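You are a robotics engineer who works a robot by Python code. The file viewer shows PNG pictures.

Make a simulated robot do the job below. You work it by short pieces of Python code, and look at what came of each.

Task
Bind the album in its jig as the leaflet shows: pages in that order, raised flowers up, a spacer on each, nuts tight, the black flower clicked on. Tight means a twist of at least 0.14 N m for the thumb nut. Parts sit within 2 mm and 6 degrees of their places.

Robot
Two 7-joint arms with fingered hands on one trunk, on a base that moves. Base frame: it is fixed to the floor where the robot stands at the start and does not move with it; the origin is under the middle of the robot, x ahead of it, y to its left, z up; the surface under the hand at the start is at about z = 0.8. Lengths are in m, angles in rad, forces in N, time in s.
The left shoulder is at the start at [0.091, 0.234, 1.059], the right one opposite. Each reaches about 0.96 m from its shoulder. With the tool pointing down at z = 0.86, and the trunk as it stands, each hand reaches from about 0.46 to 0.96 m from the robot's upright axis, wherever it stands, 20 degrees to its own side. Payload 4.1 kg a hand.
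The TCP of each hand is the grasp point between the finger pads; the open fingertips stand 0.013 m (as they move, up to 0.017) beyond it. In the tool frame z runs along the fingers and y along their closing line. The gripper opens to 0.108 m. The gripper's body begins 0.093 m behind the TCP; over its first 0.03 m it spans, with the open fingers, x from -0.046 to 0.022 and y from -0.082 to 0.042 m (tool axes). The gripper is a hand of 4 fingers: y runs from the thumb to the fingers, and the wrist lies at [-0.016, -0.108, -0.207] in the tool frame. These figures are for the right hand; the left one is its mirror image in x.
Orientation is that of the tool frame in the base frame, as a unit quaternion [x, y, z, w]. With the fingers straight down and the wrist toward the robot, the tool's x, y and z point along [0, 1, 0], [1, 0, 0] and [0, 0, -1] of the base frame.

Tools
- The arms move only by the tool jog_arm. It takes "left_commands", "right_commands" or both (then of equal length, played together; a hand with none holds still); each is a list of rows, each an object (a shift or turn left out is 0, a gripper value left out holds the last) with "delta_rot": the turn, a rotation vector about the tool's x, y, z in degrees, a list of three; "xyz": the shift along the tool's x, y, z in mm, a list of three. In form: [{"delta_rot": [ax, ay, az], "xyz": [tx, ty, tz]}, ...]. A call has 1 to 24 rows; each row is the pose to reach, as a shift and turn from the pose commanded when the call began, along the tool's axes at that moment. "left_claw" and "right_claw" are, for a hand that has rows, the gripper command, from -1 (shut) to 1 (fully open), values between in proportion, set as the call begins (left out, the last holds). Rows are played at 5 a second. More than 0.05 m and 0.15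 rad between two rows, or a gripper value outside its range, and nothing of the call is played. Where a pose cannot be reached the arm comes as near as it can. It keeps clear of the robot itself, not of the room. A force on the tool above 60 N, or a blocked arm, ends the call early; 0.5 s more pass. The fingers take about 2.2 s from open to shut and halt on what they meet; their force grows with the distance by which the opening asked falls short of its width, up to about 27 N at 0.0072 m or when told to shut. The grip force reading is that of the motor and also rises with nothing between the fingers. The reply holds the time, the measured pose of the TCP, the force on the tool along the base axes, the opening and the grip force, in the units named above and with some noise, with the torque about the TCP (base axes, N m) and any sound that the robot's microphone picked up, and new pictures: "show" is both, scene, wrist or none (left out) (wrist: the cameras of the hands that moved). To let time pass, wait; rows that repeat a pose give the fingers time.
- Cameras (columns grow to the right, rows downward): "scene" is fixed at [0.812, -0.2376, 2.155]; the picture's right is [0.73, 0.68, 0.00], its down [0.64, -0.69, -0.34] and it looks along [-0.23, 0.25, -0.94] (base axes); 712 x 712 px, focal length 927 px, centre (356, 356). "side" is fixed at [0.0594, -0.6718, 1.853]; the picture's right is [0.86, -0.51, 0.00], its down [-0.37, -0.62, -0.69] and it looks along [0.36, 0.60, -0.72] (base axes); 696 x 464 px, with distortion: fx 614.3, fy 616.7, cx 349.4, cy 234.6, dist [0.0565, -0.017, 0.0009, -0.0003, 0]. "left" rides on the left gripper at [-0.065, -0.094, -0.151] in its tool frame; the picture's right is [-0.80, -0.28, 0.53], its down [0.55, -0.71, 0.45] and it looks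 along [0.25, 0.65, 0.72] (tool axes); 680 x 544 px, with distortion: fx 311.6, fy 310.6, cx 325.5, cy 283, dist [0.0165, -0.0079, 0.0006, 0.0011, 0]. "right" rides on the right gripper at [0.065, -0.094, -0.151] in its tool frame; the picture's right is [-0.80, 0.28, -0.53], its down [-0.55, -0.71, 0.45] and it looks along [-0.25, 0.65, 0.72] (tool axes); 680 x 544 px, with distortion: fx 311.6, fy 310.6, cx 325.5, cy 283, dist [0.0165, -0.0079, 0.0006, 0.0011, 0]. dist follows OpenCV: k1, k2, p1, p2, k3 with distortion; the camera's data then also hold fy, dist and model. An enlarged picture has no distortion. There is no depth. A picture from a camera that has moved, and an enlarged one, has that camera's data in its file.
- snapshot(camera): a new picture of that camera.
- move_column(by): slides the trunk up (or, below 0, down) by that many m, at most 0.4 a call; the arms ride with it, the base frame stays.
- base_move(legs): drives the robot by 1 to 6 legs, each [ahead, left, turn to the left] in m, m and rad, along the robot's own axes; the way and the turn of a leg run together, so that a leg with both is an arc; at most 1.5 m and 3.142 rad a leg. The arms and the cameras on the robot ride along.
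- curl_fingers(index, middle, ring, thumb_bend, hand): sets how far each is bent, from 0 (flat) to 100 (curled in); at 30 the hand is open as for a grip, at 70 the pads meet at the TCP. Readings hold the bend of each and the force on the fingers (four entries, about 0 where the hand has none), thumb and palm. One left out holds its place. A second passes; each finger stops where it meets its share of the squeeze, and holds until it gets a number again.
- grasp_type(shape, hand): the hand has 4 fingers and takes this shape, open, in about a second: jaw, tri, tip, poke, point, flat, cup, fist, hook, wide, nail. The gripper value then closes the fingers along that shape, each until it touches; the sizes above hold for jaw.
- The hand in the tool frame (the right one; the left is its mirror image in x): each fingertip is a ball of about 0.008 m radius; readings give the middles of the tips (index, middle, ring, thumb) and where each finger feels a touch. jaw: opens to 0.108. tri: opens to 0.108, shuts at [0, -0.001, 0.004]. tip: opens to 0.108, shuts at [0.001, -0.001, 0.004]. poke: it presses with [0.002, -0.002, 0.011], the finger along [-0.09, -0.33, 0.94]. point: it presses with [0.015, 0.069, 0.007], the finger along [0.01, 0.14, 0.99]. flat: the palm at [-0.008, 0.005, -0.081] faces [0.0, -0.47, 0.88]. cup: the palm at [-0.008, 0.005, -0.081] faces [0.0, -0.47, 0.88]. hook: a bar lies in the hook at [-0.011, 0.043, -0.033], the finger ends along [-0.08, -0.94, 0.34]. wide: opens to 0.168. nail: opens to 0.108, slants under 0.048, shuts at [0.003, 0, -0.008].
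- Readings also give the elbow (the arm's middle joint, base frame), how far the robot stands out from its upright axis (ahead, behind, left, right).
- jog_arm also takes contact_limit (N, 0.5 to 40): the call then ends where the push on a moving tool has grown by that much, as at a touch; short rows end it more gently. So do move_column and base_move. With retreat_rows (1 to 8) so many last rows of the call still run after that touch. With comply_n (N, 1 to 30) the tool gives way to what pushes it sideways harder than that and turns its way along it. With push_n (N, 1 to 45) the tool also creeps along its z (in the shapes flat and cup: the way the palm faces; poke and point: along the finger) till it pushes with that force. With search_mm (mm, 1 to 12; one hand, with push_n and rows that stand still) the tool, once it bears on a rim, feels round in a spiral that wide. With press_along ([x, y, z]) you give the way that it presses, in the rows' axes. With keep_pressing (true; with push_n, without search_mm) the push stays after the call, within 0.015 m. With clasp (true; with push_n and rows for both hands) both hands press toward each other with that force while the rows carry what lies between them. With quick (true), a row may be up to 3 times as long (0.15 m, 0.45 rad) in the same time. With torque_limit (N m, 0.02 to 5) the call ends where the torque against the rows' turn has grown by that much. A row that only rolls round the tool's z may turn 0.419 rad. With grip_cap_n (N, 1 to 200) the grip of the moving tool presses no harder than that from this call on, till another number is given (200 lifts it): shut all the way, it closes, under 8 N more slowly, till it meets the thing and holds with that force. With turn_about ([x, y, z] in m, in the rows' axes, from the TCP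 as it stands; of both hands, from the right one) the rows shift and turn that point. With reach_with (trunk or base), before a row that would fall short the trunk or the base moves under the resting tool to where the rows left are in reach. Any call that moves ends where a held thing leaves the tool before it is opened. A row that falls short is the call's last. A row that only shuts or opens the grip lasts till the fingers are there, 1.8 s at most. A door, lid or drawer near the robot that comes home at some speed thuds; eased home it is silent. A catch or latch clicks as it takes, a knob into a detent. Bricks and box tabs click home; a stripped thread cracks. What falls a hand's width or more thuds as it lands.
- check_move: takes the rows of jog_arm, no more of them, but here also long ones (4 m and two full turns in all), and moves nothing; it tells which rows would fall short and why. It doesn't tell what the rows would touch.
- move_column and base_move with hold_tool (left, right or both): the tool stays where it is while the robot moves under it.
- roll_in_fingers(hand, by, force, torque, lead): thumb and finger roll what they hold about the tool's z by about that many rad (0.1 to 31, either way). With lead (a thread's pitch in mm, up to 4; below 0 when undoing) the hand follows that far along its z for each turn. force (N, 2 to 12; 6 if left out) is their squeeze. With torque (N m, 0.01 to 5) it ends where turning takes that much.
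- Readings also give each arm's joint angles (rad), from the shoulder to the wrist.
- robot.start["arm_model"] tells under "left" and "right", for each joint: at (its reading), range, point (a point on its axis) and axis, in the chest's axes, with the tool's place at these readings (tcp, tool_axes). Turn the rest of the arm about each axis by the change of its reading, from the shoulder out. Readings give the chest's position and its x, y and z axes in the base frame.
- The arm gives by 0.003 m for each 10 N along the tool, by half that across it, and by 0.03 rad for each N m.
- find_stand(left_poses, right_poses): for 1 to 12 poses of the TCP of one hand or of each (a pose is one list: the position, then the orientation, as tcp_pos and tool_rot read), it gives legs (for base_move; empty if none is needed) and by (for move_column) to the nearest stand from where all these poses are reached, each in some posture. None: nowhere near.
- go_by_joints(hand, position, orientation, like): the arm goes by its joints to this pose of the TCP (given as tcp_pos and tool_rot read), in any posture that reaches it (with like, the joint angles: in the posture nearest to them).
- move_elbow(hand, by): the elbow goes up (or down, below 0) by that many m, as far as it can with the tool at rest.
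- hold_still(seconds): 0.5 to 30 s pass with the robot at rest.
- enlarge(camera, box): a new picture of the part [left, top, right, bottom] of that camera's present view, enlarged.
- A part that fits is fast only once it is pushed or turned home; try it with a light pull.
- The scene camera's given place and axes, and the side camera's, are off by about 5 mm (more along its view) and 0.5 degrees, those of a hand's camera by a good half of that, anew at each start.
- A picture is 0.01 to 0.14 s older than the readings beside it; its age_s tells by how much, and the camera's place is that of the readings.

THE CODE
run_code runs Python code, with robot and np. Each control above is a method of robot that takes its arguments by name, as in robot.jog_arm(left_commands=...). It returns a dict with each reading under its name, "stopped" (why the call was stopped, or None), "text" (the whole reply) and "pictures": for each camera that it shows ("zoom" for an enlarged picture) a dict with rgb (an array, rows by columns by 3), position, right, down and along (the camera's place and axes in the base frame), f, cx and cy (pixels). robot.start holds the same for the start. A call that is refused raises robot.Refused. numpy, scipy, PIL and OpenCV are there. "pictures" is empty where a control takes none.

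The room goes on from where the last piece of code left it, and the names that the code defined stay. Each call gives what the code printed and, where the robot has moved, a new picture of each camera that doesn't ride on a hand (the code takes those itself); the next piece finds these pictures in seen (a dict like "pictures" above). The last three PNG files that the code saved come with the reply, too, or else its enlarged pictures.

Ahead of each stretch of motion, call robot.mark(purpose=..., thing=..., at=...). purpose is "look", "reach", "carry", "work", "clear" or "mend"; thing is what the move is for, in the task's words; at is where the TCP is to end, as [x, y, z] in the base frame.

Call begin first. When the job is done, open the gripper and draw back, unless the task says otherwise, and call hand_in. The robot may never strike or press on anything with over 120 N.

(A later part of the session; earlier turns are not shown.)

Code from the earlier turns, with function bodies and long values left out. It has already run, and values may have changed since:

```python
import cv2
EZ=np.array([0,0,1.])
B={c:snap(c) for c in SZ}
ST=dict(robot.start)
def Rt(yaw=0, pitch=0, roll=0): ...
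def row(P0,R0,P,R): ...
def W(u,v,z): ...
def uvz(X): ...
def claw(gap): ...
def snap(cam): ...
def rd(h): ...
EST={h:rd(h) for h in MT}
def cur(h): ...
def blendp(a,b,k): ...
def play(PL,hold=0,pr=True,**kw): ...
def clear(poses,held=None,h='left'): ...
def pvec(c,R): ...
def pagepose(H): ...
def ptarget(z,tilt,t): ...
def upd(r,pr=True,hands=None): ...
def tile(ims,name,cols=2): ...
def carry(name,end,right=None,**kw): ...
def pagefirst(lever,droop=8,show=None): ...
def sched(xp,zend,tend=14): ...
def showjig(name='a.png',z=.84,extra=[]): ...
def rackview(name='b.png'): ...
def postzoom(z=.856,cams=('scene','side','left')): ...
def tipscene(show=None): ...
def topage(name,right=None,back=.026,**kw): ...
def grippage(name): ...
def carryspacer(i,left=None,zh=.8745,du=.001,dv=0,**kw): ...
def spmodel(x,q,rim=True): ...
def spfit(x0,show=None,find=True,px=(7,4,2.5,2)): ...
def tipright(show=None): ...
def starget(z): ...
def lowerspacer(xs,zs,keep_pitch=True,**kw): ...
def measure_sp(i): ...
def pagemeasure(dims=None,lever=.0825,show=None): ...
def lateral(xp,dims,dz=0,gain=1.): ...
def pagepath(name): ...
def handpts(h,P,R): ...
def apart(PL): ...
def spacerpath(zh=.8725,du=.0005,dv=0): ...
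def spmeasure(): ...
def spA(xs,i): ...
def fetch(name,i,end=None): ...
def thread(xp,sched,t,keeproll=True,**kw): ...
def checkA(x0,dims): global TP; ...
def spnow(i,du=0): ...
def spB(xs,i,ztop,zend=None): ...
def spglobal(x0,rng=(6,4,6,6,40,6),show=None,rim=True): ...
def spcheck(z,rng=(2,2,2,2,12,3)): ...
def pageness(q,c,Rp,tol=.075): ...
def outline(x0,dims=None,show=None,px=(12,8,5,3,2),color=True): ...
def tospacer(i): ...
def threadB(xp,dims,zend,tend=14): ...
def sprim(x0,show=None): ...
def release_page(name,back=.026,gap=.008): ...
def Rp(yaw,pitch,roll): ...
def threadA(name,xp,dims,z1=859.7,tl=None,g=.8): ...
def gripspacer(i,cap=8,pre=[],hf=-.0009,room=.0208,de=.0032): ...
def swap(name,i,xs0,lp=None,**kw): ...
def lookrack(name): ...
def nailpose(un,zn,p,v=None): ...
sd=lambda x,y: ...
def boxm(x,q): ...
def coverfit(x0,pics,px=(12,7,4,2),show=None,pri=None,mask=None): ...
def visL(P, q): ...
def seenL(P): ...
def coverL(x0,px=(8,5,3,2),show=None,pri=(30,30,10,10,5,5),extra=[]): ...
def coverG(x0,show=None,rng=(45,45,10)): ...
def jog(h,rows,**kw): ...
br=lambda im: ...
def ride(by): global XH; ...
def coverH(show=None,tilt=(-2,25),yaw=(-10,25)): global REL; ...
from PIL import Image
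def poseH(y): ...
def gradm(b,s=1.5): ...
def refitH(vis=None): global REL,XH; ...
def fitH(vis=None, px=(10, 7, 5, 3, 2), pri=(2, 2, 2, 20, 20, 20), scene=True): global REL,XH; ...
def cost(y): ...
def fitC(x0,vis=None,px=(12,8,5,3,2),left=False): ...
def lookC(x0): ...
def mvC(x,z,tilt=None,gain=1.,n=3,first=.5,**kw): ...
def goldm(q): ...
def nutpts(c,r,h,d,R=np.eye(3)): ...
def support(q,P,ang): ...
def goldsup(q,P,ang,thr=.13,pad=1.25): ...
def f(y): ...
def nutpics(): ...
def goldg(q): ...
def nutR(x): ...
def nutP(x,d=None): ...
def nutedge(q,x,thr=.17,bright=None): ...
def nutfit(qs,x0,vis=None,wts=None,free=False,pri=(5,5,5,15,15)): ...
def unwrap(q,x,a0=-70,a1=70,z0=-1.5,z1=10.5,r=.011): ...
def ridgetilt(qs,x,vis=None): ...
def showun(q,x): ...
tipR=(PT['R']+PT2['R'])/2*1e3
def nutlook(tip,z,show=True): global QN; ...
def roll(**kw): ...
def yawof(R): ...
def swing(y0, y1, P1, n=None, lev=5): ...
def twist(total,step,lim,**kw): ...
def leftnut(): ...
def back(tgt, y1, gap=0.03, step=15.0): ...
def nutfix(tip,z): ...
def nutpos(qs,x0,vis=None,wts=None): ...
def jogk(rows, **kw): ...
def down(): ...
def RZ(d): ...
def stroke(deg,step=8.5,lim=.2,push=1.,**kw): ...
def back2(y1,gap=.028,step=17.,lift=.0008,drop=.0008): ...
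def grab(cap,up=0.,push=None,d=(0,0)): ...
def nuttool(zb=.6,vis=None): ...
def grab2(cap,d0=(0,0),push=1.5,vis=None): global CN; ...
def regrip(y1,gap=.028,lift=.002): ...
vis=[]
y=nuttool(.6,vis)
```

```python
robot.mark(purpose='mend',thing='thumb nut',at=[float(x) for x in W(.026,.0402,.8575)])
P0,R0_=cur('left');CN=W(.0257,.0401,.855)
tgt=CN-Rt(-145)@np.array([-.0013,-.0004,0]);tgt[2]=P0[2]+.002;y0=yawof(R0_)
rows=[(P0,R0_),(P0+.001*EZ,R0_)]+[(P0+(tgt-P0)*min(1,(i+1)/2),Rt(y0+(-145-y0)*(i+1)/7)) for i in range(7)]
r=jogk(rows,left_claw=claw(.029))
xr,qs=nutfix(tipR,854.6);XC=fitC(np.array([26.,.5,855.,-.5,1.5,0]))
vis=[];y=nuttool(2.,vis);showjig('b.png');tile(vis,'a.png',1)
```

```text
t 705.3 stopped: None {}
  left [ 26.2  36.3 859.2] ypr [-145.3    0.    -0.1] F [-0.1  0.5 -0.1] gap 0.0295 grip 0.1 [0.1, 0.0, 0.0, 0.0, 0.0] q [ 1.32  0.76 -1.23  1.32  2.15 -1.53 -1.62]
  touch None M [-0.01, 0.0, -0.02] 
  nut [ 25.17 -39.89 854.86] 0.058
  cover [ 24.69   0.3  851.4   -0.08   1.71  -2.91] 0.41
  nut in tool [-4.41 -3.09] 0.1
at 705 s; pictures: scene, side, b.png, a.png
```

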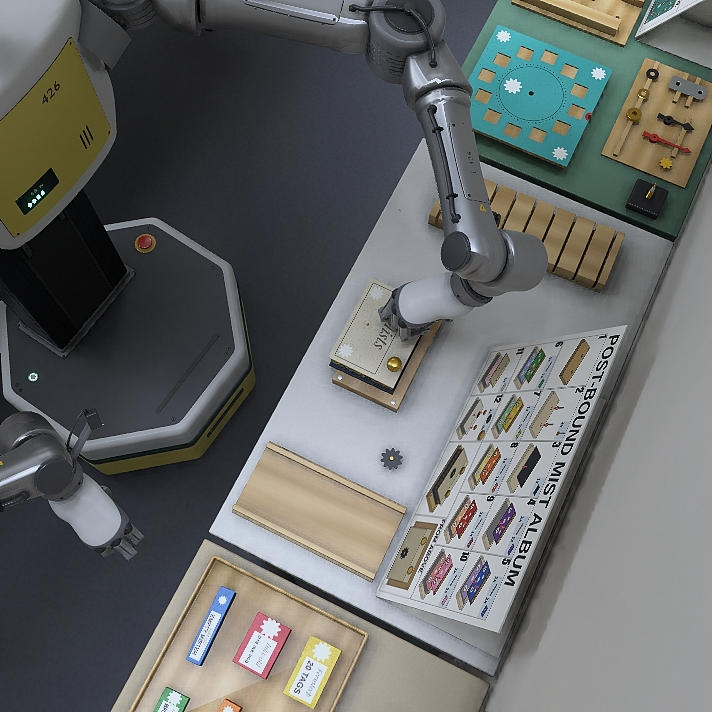

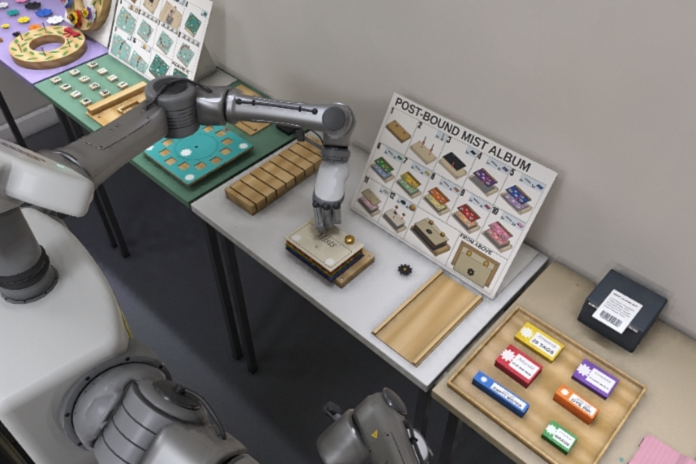

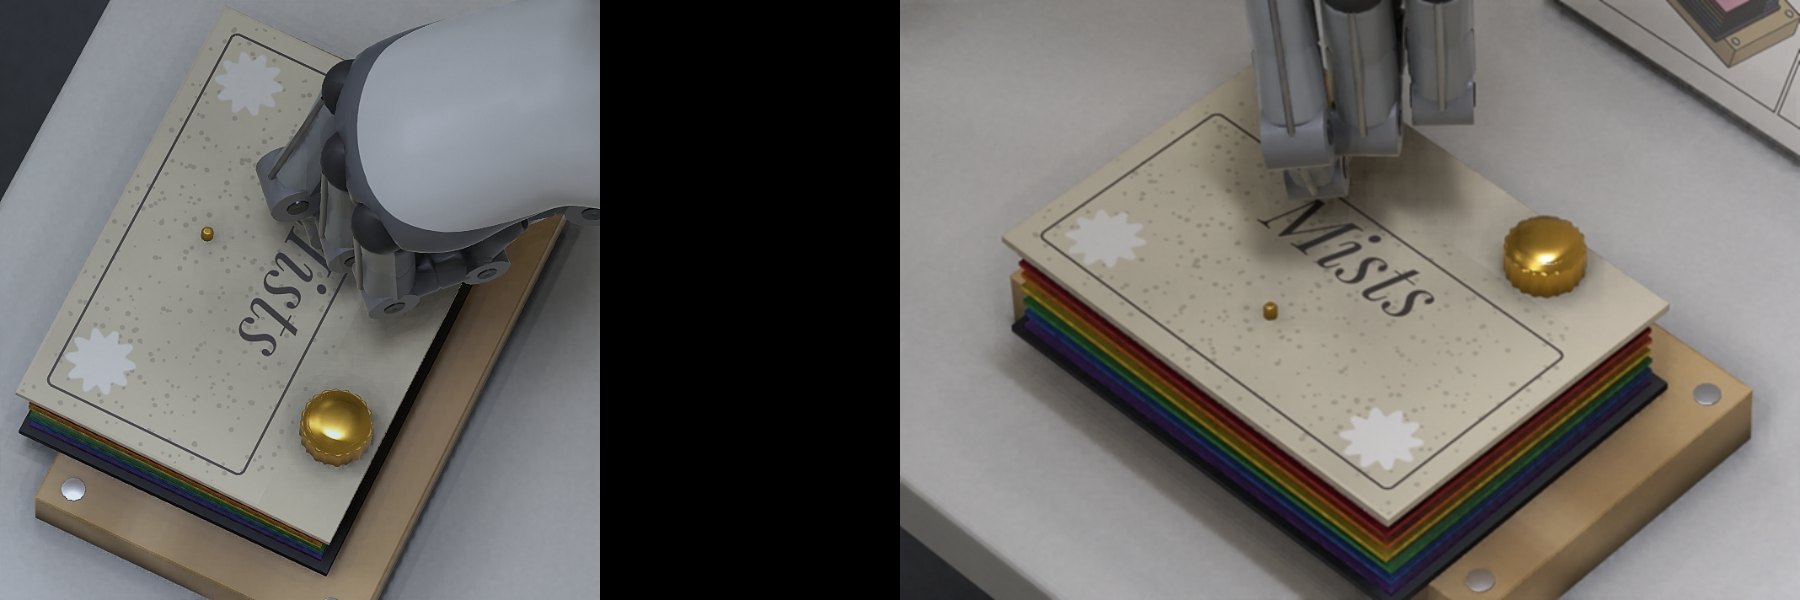

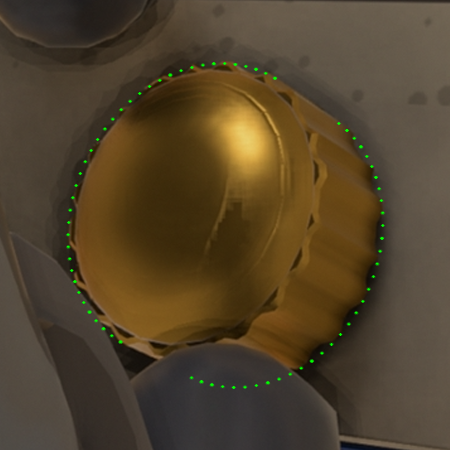

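```python
s_=[robot.snapshot(camera='left') for i in range(3)];print([k for k in s_[0] if k!='pictures'],[x.get('left_moment') for x in s_])
robot.mark(purpose='work',thing='thumb nut',at=[float(x) for x in W(.026,.0402,.8555)])
P,R=cur('left');jogk([(P+R@np.array([-.0027,-.0021,.001]),R)]);vis=[]
grab2(16,vis=vis,push=2.);M0=ST['left_moment'][2]
r=stroke(72,step=4,push=3,lim=.22);y=nuttool(.6,vis);tile(vis,'a.png',3)
```

```text
['stopped', 'text', 'taken'] [None, None, None]
t 705.8 stopped: None {}
  left [ 26.8  40.9 858. ] ypr [-145.1    0.    -0.1] F [ 0.8 -0.7 -0.2] gap 0.0295 grip 0.0 [0.1, 0.0, 0.1, 0.1, 0.0] q [ 1.32  0.76 -1.23  1.31  2.15 -1.54 -1.63]
  touch None M [0.01, -0.01, 0.01] 
t 706.4 stopped: None {'left_mean force': [0.06, 0.38, 0.1]}
  left [ 26.3  39.8 858.2] ypr [-145.     0.    -0.1] F [-1.1  0.1  0.5] gap 0.0295 grip 0.0 [0.0, 0.0, 0.1, 0.0, 0.0] q [ 1.32  0.76 -1.23  1.31  2.15 -1.53 -1.63]
  touch None M [-0.01, 0.0, -0.02] 
  nut in tool [-1.45 -0.53] 0.11
t 709.1 stopped: None {'left_mean force': [0.27, 1.66, 1.88]}
  left [ 26.2  41.4 855.5] ypr [-145.3   -0.1   -0. ] F [0.9 1.9 2.3] gap 0.0166 grip 16.3 [13.6, 0.0, 0.0, 0.0, 15.6] q [ 1.32  0.76 -1.23  1.32  2.14 -1.53 -1.63]
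  touch [[0.0001, 0.012, -0.0082], None, None, [0.0016, -0.0097, -0.0038]] M [0.02, -0.04, -0.06] 
  nut in tool [-0.17  0.38] 0.14
t 712.5 stopped: stopped in row 10 (left hand): the torque grew by the amount asked; the commanded pose is now the measured one {'stopped in row 10 (left hand)': 'the torque grew by the amount asked; the commanded pose is now the measured one'}
  left [ 27.5  43.2 857. ] ypr [179.1  -0.3  -0. ] F [2.  3.5 0.5] gap 0.0154 grip 15.5 [11.9, 0.1, 0.0, 0.0, 13.6] q [ 1.36  0.61 -1.24  1.19  2.02 -1.87 -2.12]
  touch [[0.0006, 0.0114, -0.0036], None, None, [0.0026, -0.0084, -0.0033]] M [-0.04, -0.01, -0.04] 
  nut in tool [2.75 0.76] 0.15
at 713 s; pictures: scene, side, a.png
```

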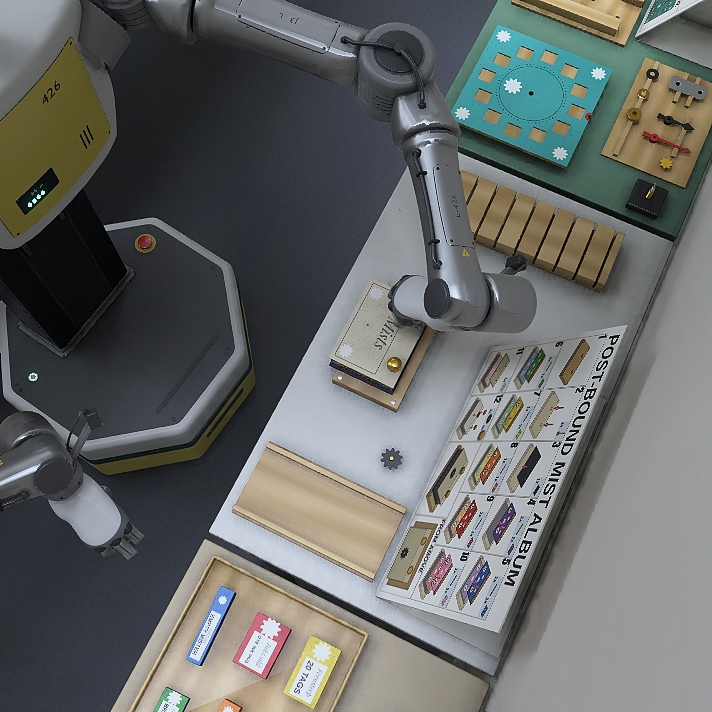

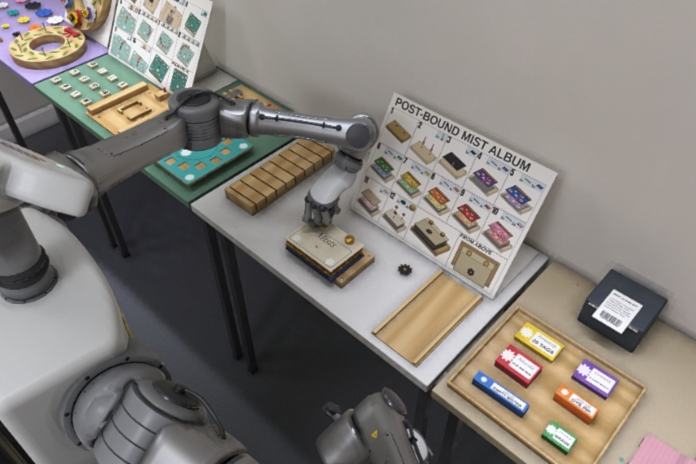

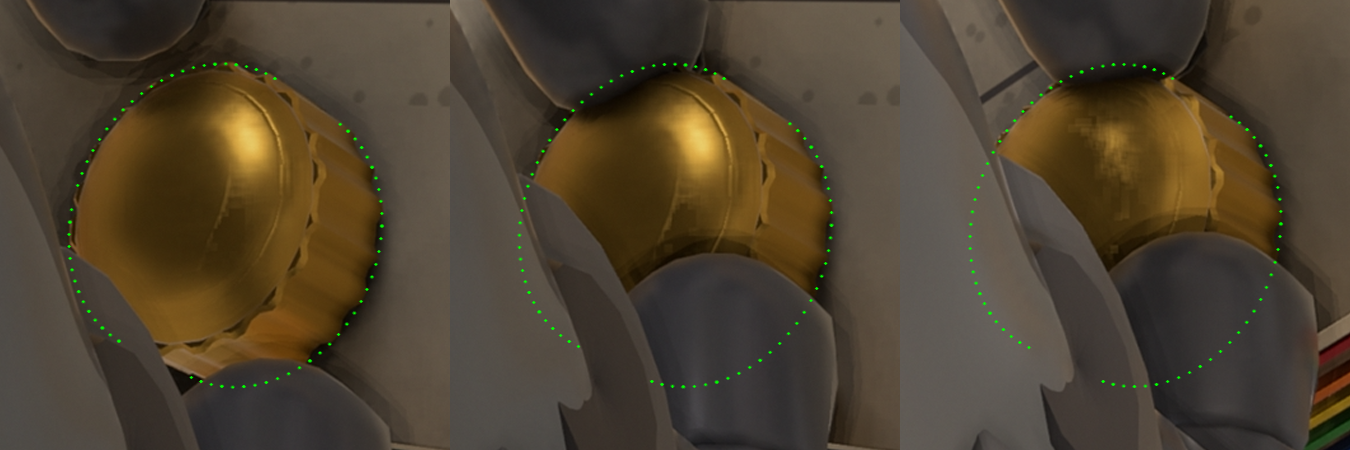

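```python
def stroke2(deg,step=4.,push=2.5):
    P,R=cur('left');n=int(np.ceil(deg/step-1e-6));C=CN.copy();C[2]=P[2]
    rows=[(C+RZ(-a)@(P-C),RZ(-a)@R) for a in np.linspace(0,deg,n+1)[1:]]
    return jogk(rows,push_n=push,press_along=down(),torque_limit=.45)
P0,R0_=cur('left');CN=P0+R0_@np.array([.0027,.0006,0])
regrip(-150,lift=.0012);vis=[];y=nuttool(1.8)
grab2(16,d0=.7*(y-np.array([-1.3,-.4])),vis=vis,push=2.);M0=ST['left_moment'][2]
r=stroke2(28);y=nuttool(.6,vis);tile(vis,'a.png',3)
```

```text
t 716.0 stopped: None {}
  left [ 25.2  38.5 857.8] ypr [-150.    -0.1   -0.1] F [0.3 0.3 0.6] gap 0.0288 grip 0.0 [0.0, 0.0, 0.0, 0.1, 0.0] q [ 1.33  0.74 -1.25  1.29  2.14 -1.58 -1.7 ]
  touch None M [0.04, -0.01, -0.02] 
  nut in tool [-2.04 -0.76] 0.12
t 716.8 stopped: None {}
  left [ 25.1  39.7 855.7] ypr [-150.2   -0.1   -0. ] F [ 0.5 -0.7  1.8] gap 0.0288 grip 0.1 [0.0, 0.1, 0.0, 0.0, 0.0] q [ 1.33  0.73 -1.25  1.28  2.14 -1.58 -1.7 ]
  touch None M [-0.03, -0.02, 0.02] 
  nut in tool [-2.31 -0.66] 0.12
t 719.9 stopped: None {'left_mean force': [1.34, 0.36, 2.34]}
  left [ 26.3  40.9 856.1] ypr [-150.3   -0.2   -0.1] F [ 1.4 -0.6  2.4] gap 0.0168 grip 16.2 [12.3, 0.0, 0.0, 0.0, 13.4] q [ 1.33  0.74 -1.25  1.29  2.14 -1.58 -1.7 ]
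  touch [[-0.0004, 0.0115, -0.0074], None, None, [0.0011, -0.0102, -0.0049]] M [0.04, -0.04, -0.02] 
  nut in tool [-0.76 -0.49] 0.17
t 721.8 stopped: None {}
  left [ 26.   42.6 856.5] ypr [-177.4    0.1    0.2] F [2.4 4.5 2.6] gap 0.0158 grip 15.8 [11.7, 0.0, 0.0, 0.0, 15.3] q [ 1.36  0.62 -1.25  1.19  2.05 -1.84 -2.08]
  touch [[0.0013, 0.0109, -0.0045], None, None, [0.0026, -0.0095, -0.0028]] M [-0.04, -0.03, 0.19] 
  nut in tool [ 1.83 -0.2 ] 0.14
at 722 s; pictures: scene, side, a.png
```

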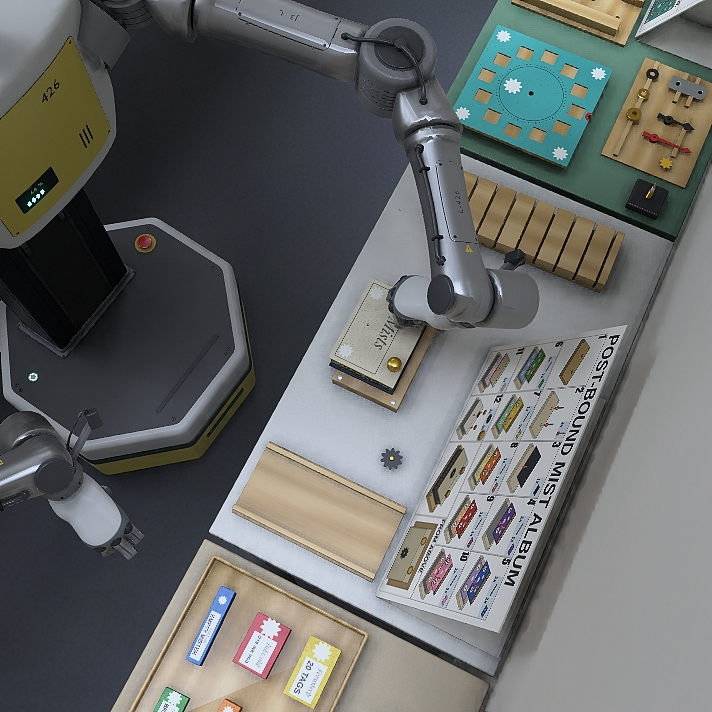

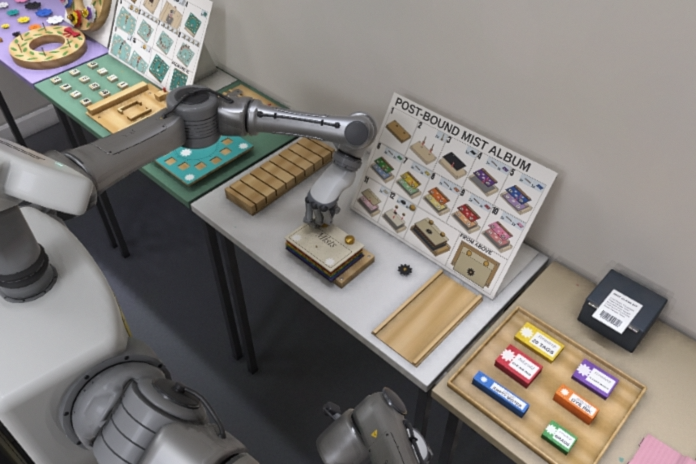

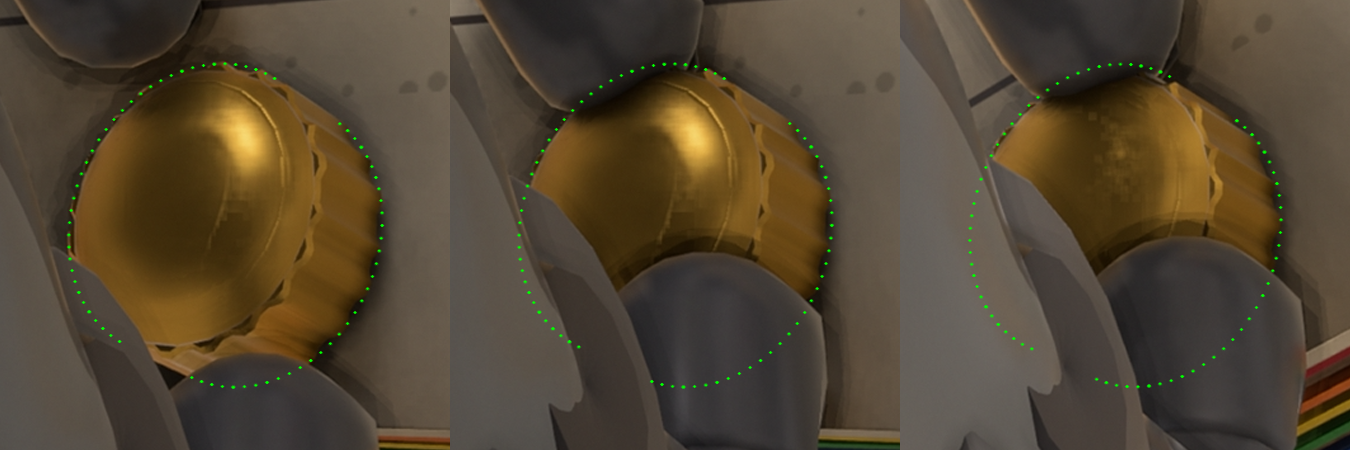

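```python
P,R=cur('left');CN=P+R@np.array([.001,-.0003,0])
r=stroke2(24,push=2.);y=nuttool(.6,vis);tile(vis[-3:],'a.png',3);print(ST['left_contact_force'])
```

```text
t 723.5 stopped: None {}
  left [ 29.   46.3 855.8] ypr [158.8  -0.1  -0.1] F [ 9.2 10.   1.5] gap 0.0148 grip 15.9 [8.7, 0.1, 0.0, 0.0, 17.3] q [ 1.38  0.56 -1.28  1.21  1.91 -1.98 -2.4 ]
  touch [[0.0008, 0.0086, -0.002], None, None, [0.0051, -0.0097, -0.0023]] M [-0.05, -0.02, 0.1] 
  nut in tool [ 5.65 -0.24] 0.13
[6.0, 12.2, 1.5]
at 724 s; pictures: scene, side, a.png
```

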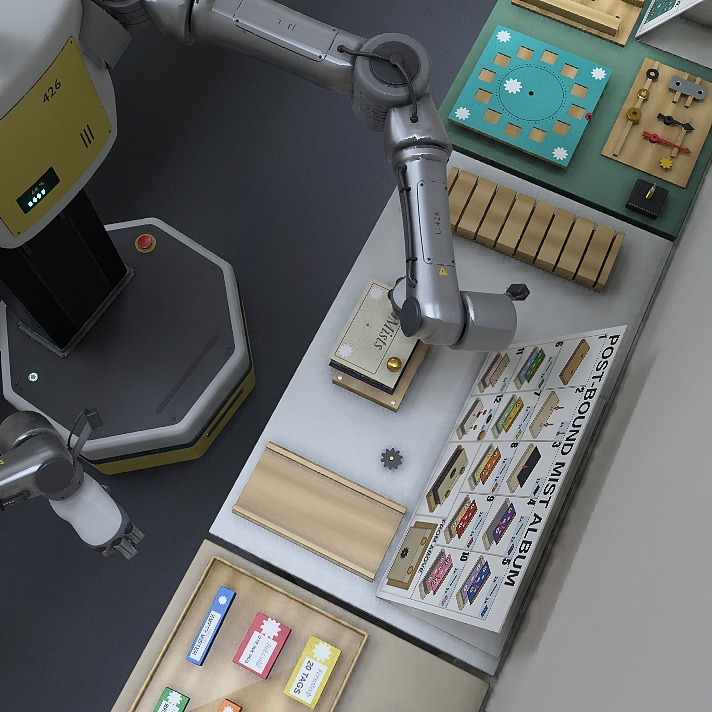

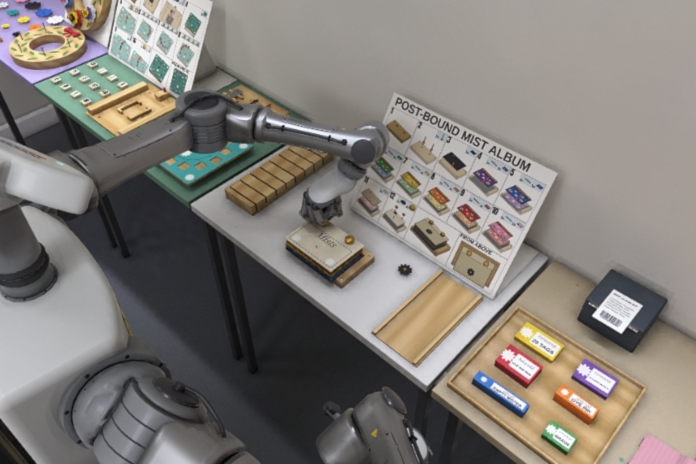

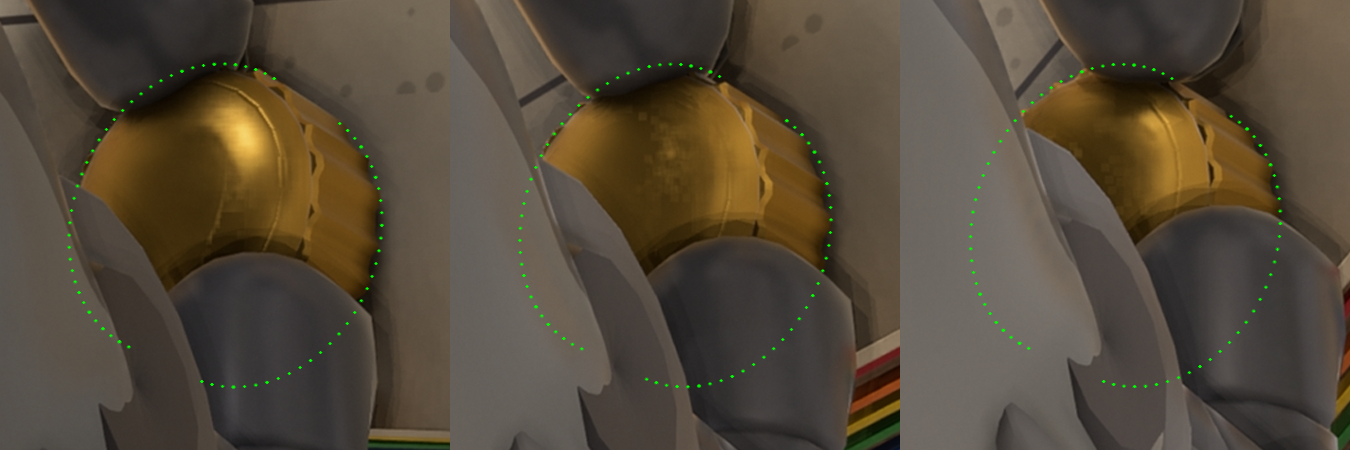

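```python
robot.mark(purpose='mend',thing='thumb nut',at=[float(x) for x in W(.026,.0402,.8555)])
P0,R0_=cur('left');print(np.round(uvz(P0)*1e3,1));CN=W(.0257,.0405,.855)
regrip(-160,lift=.001);vis=[];y=nuttool(1.8)
xr,qs=nutfix(tipR,854.6)
def grab3(cap,d0=(0,0),push=5.,vis=None):
    global CN
    P,R=cur('left');P=P+R@np.array([d0[0],d0[1],0])*1e-3
    jogk([(P,R)]*2,push_n=3.);P,R=cur('left');y=nuttool(.4,vis);e=np.clip(y-np.array([-1.5,-.4]),-2.5,2.5)*.6
    CN=P+R@np.array([y[0],y[1],0])*1e-3;P=P+R@np.array([e[0],e[1],0])*1e-3
    r=jogk([(P,R)]*3,left_claw=-1,grip_cap_n=cap,push_n=push);y=nuttool(.4,vis);return r
grab3(16,d0=.8*(y-np.array([-1.5,-.4])),vis=vis);tile(vis,'a.png',3)
```

```text
[ 26.6  40.7 855.8]
t 727.5 stopped: None {}
  left [ 24.7  41.8 857.3] ypr [-160.   -0.    0.] F [ 0.1  0.3 -0.1] gap 0.0299 grip 0.0 [0.1, 0.0, 0.0, 0.0, 0.1] q [ 1.38  0.7  -1.33  1.24  2.18 -1.63 -1.87]
  touch None M [0.0, 0.03, -0.01] 
  nut in tool [-0.25 -1.66] 0.13
  nut [ 25.11 -40.04 854.63] 0.056
t 728.1 stopped: None {}
  left [ 26.3  39.7 855.8] ypr [-160.1    0.2   -0.1] F [ 0.5 -1.   0.9] gap 0.0299 grip 0.1 [0.2, 0.0, 0.0, 0.0, 0.1] q [ 1.38  0.69 -1.33  1.22  2.17 -1.64 -1.88]
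  touch None M [-0.02, 0.03, 0.04] 
  nut in tool [-2.06 -0.61] 0.13
t 731.0 stopped: None {'left_mean force': [-1.91, -0.57, 4.33]}
  left [ 26.1  39.8 856.2] ypr [-160.1   -0.     0. ] F [-1.3 -0.6  1.8] gap 0.0164 grip 16.5 [15.0, 0.0, 0.0, 0.0, 13.6] q [ 1.38  0.69 -1.33  1.22  2.17 -1.64 -1.88]
  touch [[-0.0015, 0.0098, -0.0064], None, None, [-0.0023, -0.0108, -0.0071]] M [0.01, -0.05, -0.04] 
  nut in tool [-2.49 -0.8 ] 0.17
at 731 s; pictures: scene, side, a.png
```

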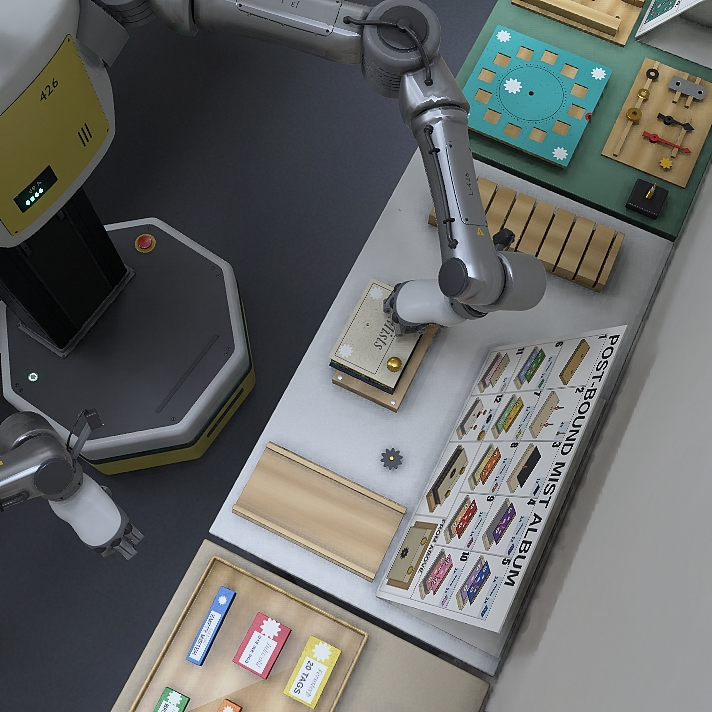

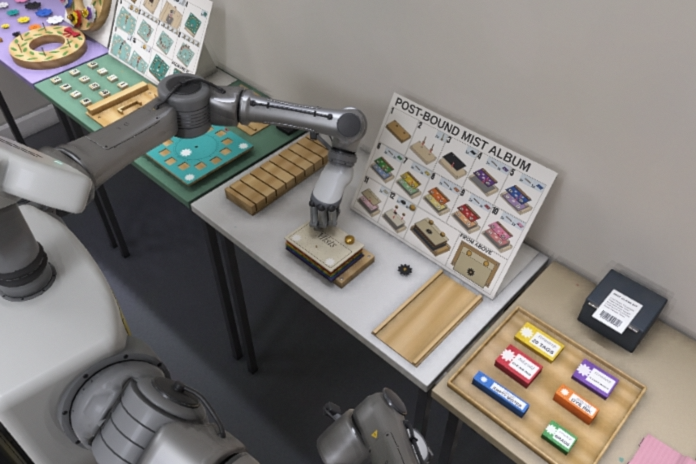

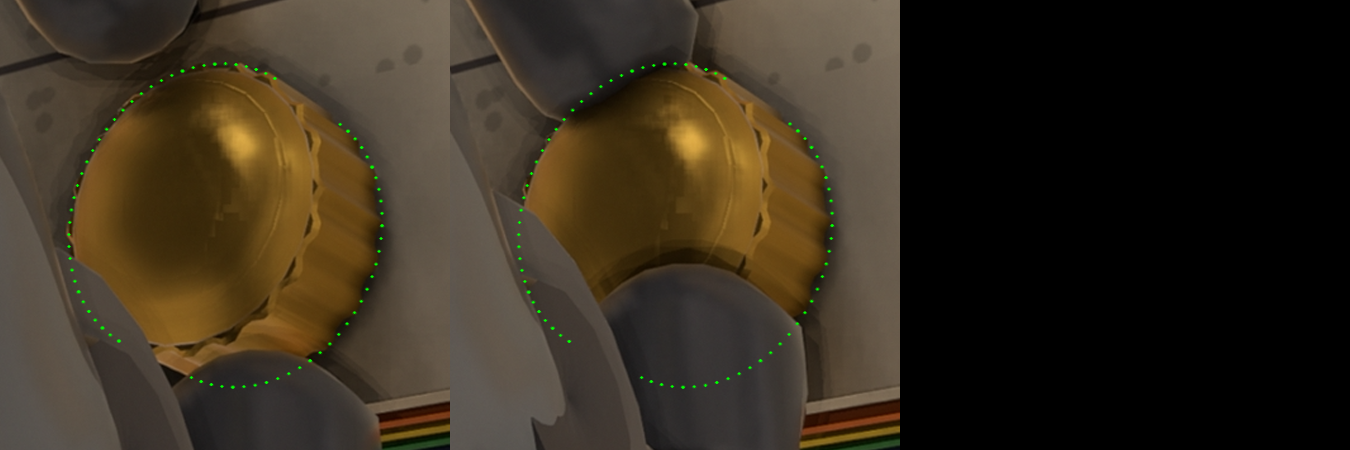

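```python
r=stroke2(24,step=3,push=5.);y=nuttool(.4,vis);tile(vis[-2:],'a.png',2)
```

```text
t 733.9 stopped: None {}
  left [ 24.8  39.6 855.1] ypr [176.3  -0.1  -0.1] F [-1.3 -0.4  4.8] gap 0.0165 grip 16.2 [15.6, 0.0, 0.0, 0.1, 16.7] q [ 1.4   0.6  -1.34  1.18  2.06 -1.84 -2.19]
  touch [[-0.0019, 0.0108, -0.0075], None, None, [-0.0005, -0.0117, -0.0052]] M [0.01, -0.06, 0.16] 
  nut in tool [-1.94 -1.07] 0.15
at 734 s; pictures: scene, side, a.png
```

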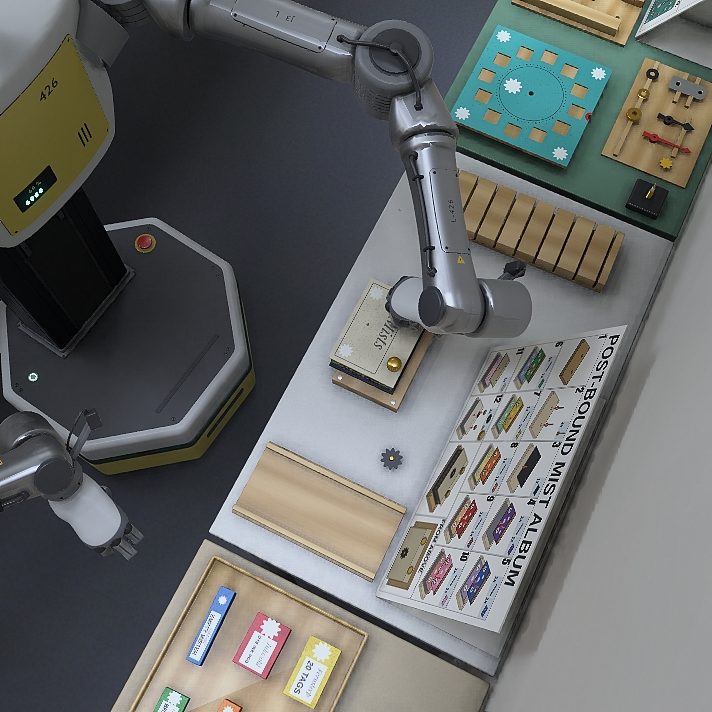

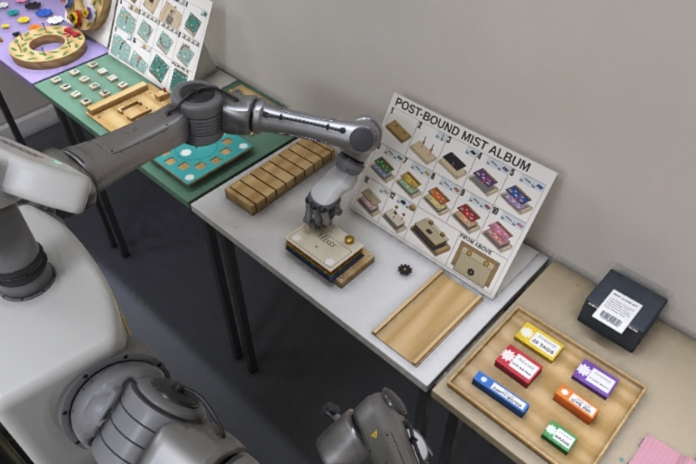

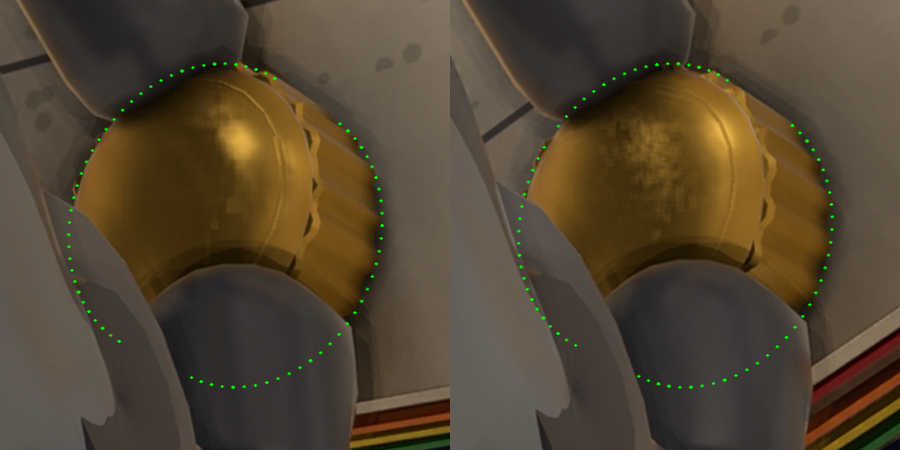

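```python
ims=[leftnut()]
r=stroke2(7,step=3.5,push=5.);ims.append(leftnut())
r=stroke2(21,step=3.5,push=5.);ims.append(leftnut());nuttool(.4)
tile([cv2.resize(i[100:360,200:420],(550,650),interpolation=cv2.INTER_CUBIC) for i in ims],'a.png',3)
```

```text
t 734.8 stopped: None {}
  left [ 25.5  41.5 855.6] ypr [169.3  -0.2   0. ] F [1.3 3.  4.8] gap 0.0169 grip 16.3 [14.8, 0.1, 0.1, 0.1, 16.6] q [ 1.4   0.58 -1.34  1.18  2.02 -1.88 -2.28]
  touch [[0.0002, 0.0096, -0.006], None, None, [0.0003, -0.0106, -0.0048]] M [-0.03, 0.04, 0.09] 
t 736.5 stopped: None {}
  left [ 25.   41.4 855.7] ypr [148.2  -0.6  -0.2] F [4.  1.7 4.8] gap 0.0165 grip 15.9 [15.0, 0.0, 0.0, 0.0, 20.6] q [ 1.41  0.56 -1.37  1.26  1.89 -1.96 -2.54]
  touch [[-0.0026, 0.0107, -0.0073], None, None, [0.0033, -0.011, -0.0028]] M [-0.05, -0.09, 0.25] 
  nut in tool [-0.08 -1.21] 0.17
at 736 s; pictures: scene, side, a.png
```

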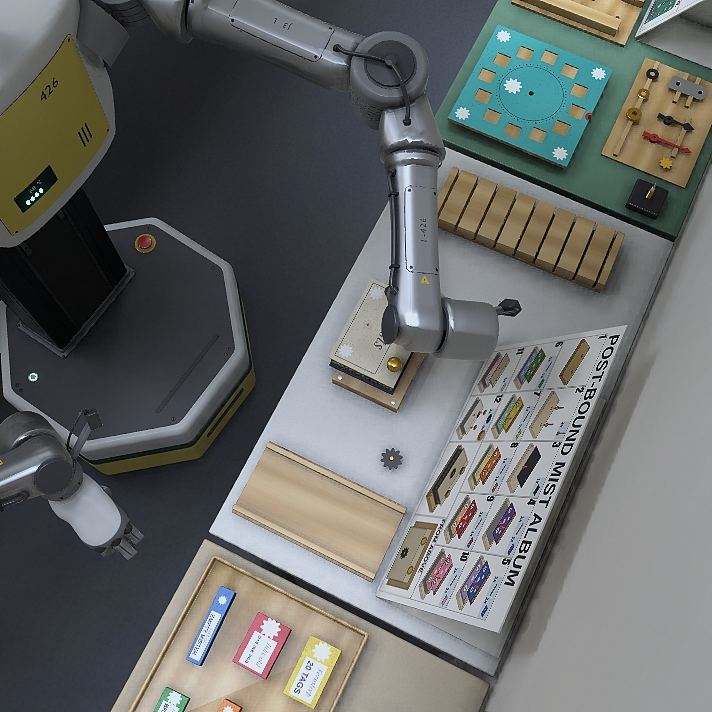

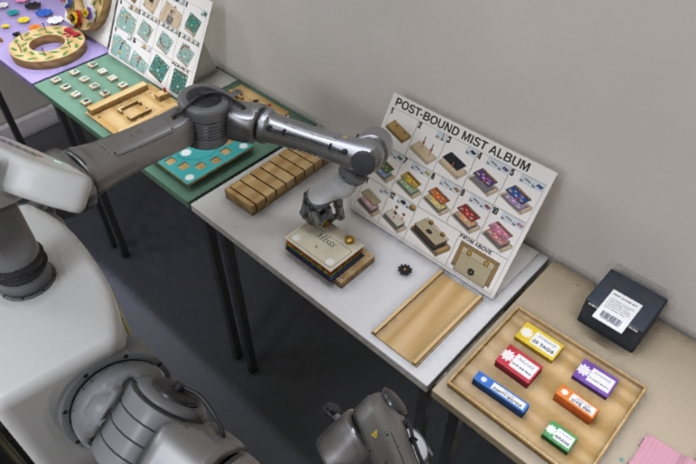

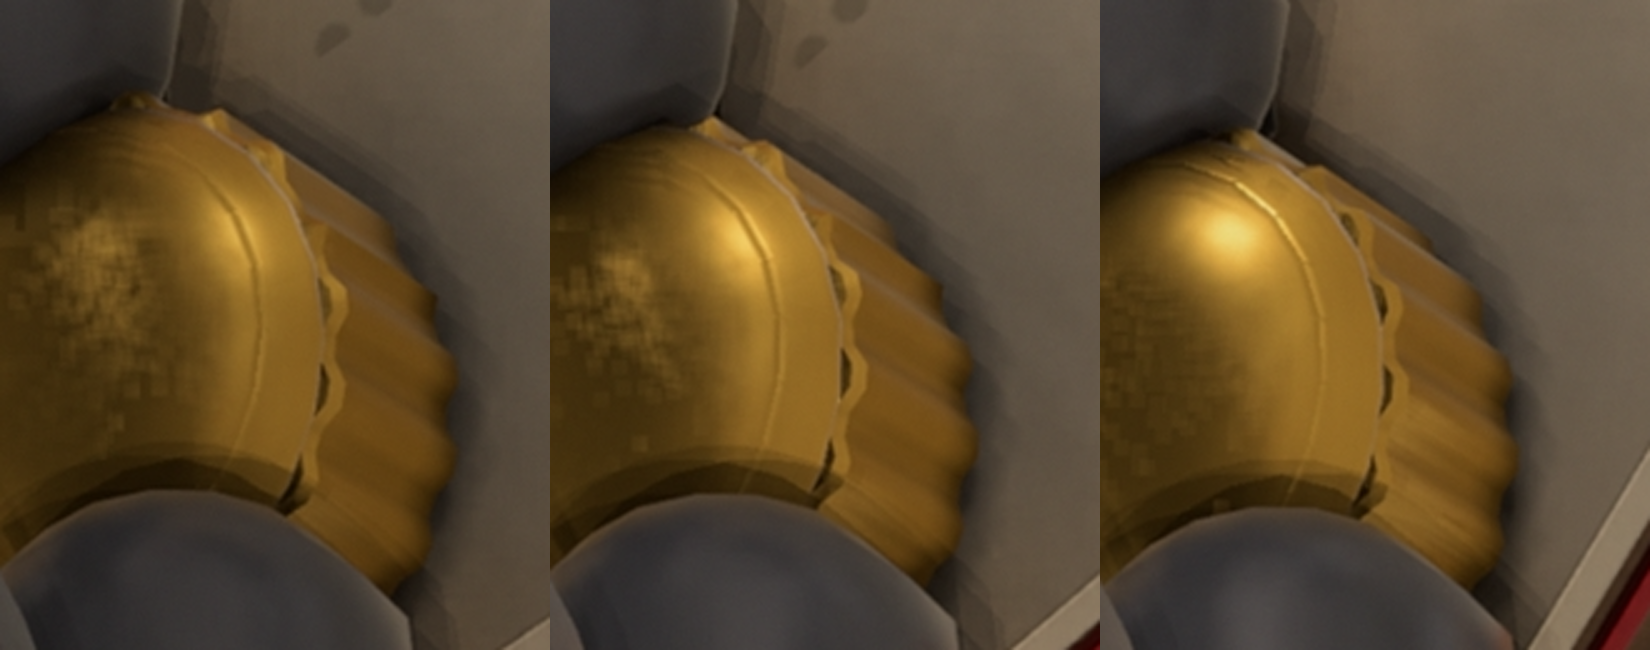

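```python
P,R=cur('left');c=robot.check_move(left_commands=[dict(delta_rot=[0,0,a_]) for a_ in(6,12,18,24)]);print(c['text'][:160])
def Mnut():
    P,R=rd('left');y=nuttool(.4);r_=R@np.array([y[0],y[1],0])*1e-3;return ST['left_moment'][2]-np.cross(r_,ST['left_contact_force'])[2]
MS=[]
if 'every row is in reach' in c['text']:
    for k in range(3):
        r=stroke2(6,step=3,push=4.);MS.append(round(Mnut(),3))
print(MS);Image.fromarray(leftnut()).save('a.png')
```

```text
every row is in reach
left fingertips at the last pose, as now bent (base frame): [[0.513, 0.231, 0.861], [0.518, 0.212, 0.918], [0.508, 0.197, 0.925], [0.536, 
t 737.4 stopped: None {}
  left [ 27.1  43.1 855.7] ypr [142.2  -0.6  -0. ] F [5.5 3.4 3.5] gap 0.0163 grip 16.5 [14.1, 0.0, 0.1, 0.1, 21.9] q [ 1.42  0.55 -1.38  1.28  1.85 -1.98 -2.62]
  touch [[-0.0001, 0.0099, -0.0048], None, None, [0.0038, -0.0115, -0.0024]] M [-0.06, -0.02, 0.16] 
  nut in tool [ 1.28 -1.44] 0.18
t 738.3 stopped: None {}
  left [ 26.7  42.8 855.6] ypr [136.4  -0.1  -0.2] F [6.1 4.1 1.6] gap 0.016 grip 16.3 [13.4, 0.1, 0.1, 0.1, 16.6] q [ 1.42  0.55 -1.4   1.32  1.81 -1.99 -2.69]
  touch [[0.0004, 0.0094, -0.0046], None, None, [0.0017, -0.0116, -0.004]] M [-0.04, 0.0, 0.16] 
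  nut in tool [ 0.71 -1.67] 0.23
t 739.2 stopped: None {}
  left [ 25.6  42.2 856.6] ypr [130.4  -0.2   0.1] F [3.1 2.2 4.9] gap 0.0162 grip 15.7 [14.2, 0.0, 0.0, 0.0, 16.4] q [ 1.42  0.55 -1.41  1.35  1.76 -2.   -2.77]
  touch [[0.0002, 0.0101, -0.0042], None, None, [0.0, -0.0115, -0.0064]] M [-0.06, 0.04, 0.18] 
  nut in tool [-0.07 -1.45] 0.2
[np.float64(0.148), np.float64(0.147), np.float64(0.174)]
at 739 s; pictures: scene, side, a.png
```

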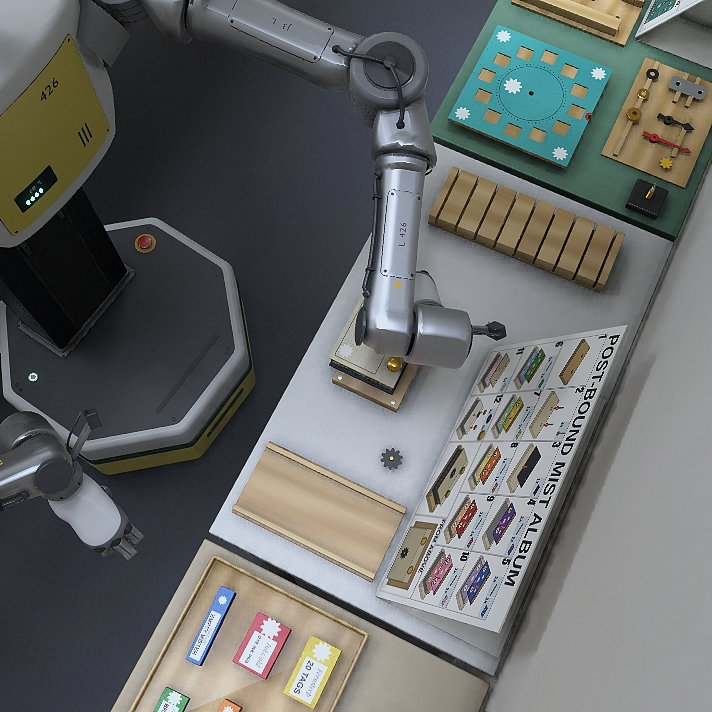

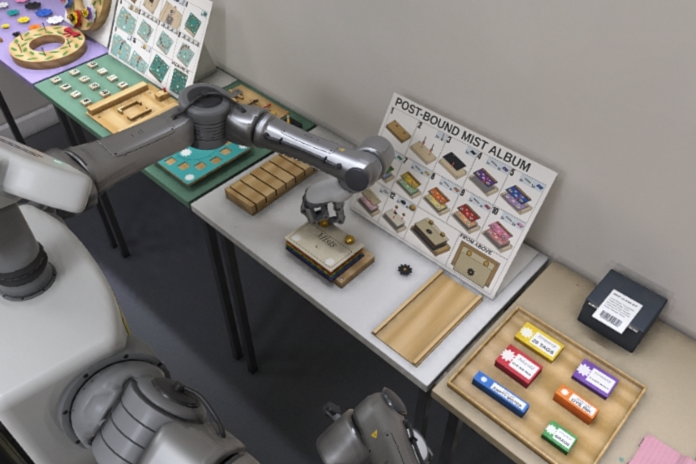

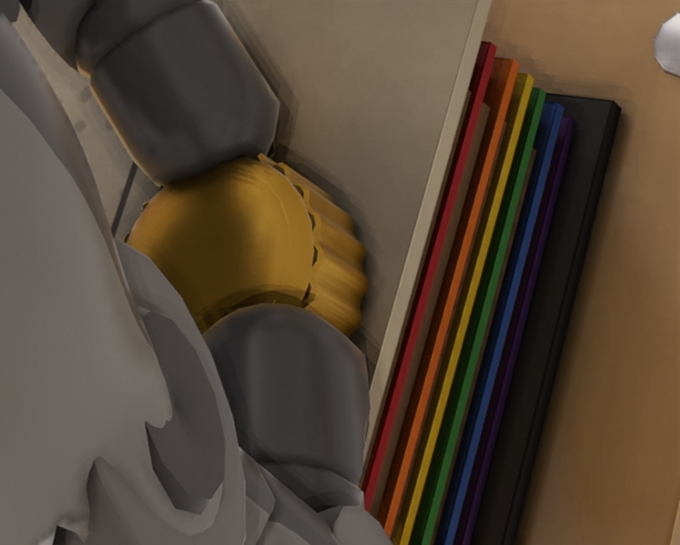

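```python
def hop(Cxy,y1,zend,gap=.029,up=.02):
    P0,R0=cur('left');y0=yawof(R0);y0=y0-360 if y0>60 else y0
    T1=W(Cxy[0]*1e-3,Cxy[1]*1e-3,zend)-Rt(y1)@np.array([-.0015,-.0004,0]);n=max(8,int(np.ceil(abs(y1-y0)/8.2)));rows=[(P0,R0)]
    sm=lambda x:(lambda t:t*t*(3-2*t))(np.clip(x,0,1))
    for i in range(1,n+1):
        f=i/n;P=P0+(T1-P0)*sm((f-.2)/.6)+EZ*up*sm(f/.25)*sm((1-f)/.25);rows.append((P,Rt(y0+(y1-y0)*f)))
    c=robot.check_move(left_commands=[row(P0,R0,*p) for p in rows[-24:][:-1]]);print(c['text'][:120],len(rows),clear(rows))
    r=play({'left':rows},left_claw=claw(gap));print(ST.get('left_touch'));return r
robot.mark(purpose='reach',thing='thumb nut',at=[float(x) for x in W(.0252,-.04,.856)])
EST['left']=blendp(EST['left'],rd('left'),.5)
r=hop((25.2,-40.),-50,.8595);vis=[];y=nuttool(4.,vis)
B['scene']=snap('scene');B['side']=snap('side');showjig('b.png');tile(vis,'a.png',1)
```

```text
every row is in reach
left fingertips at the last pose, as now bent (base frame): [[0.554, 0.133, 0.866], [0.55, 0.152,  23 {}
t 745.5 stopped: None {}
  left [ 24.8 -39.6 858.2] ypr [-50.3   0.1   0.1] F [-0.  -0.8 -1.5] gap 0.0302 grip 0.1 [0.0, 0.0, 0.0, 0.0, 0.0] q [ 1.39  0.93 -1.66  1.95  0.87 -0.67  0.94]
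None
  nut in tool [-0.58  0.93] 0.12
at 746 s; pictures: scene, side, b.png, a.png
```

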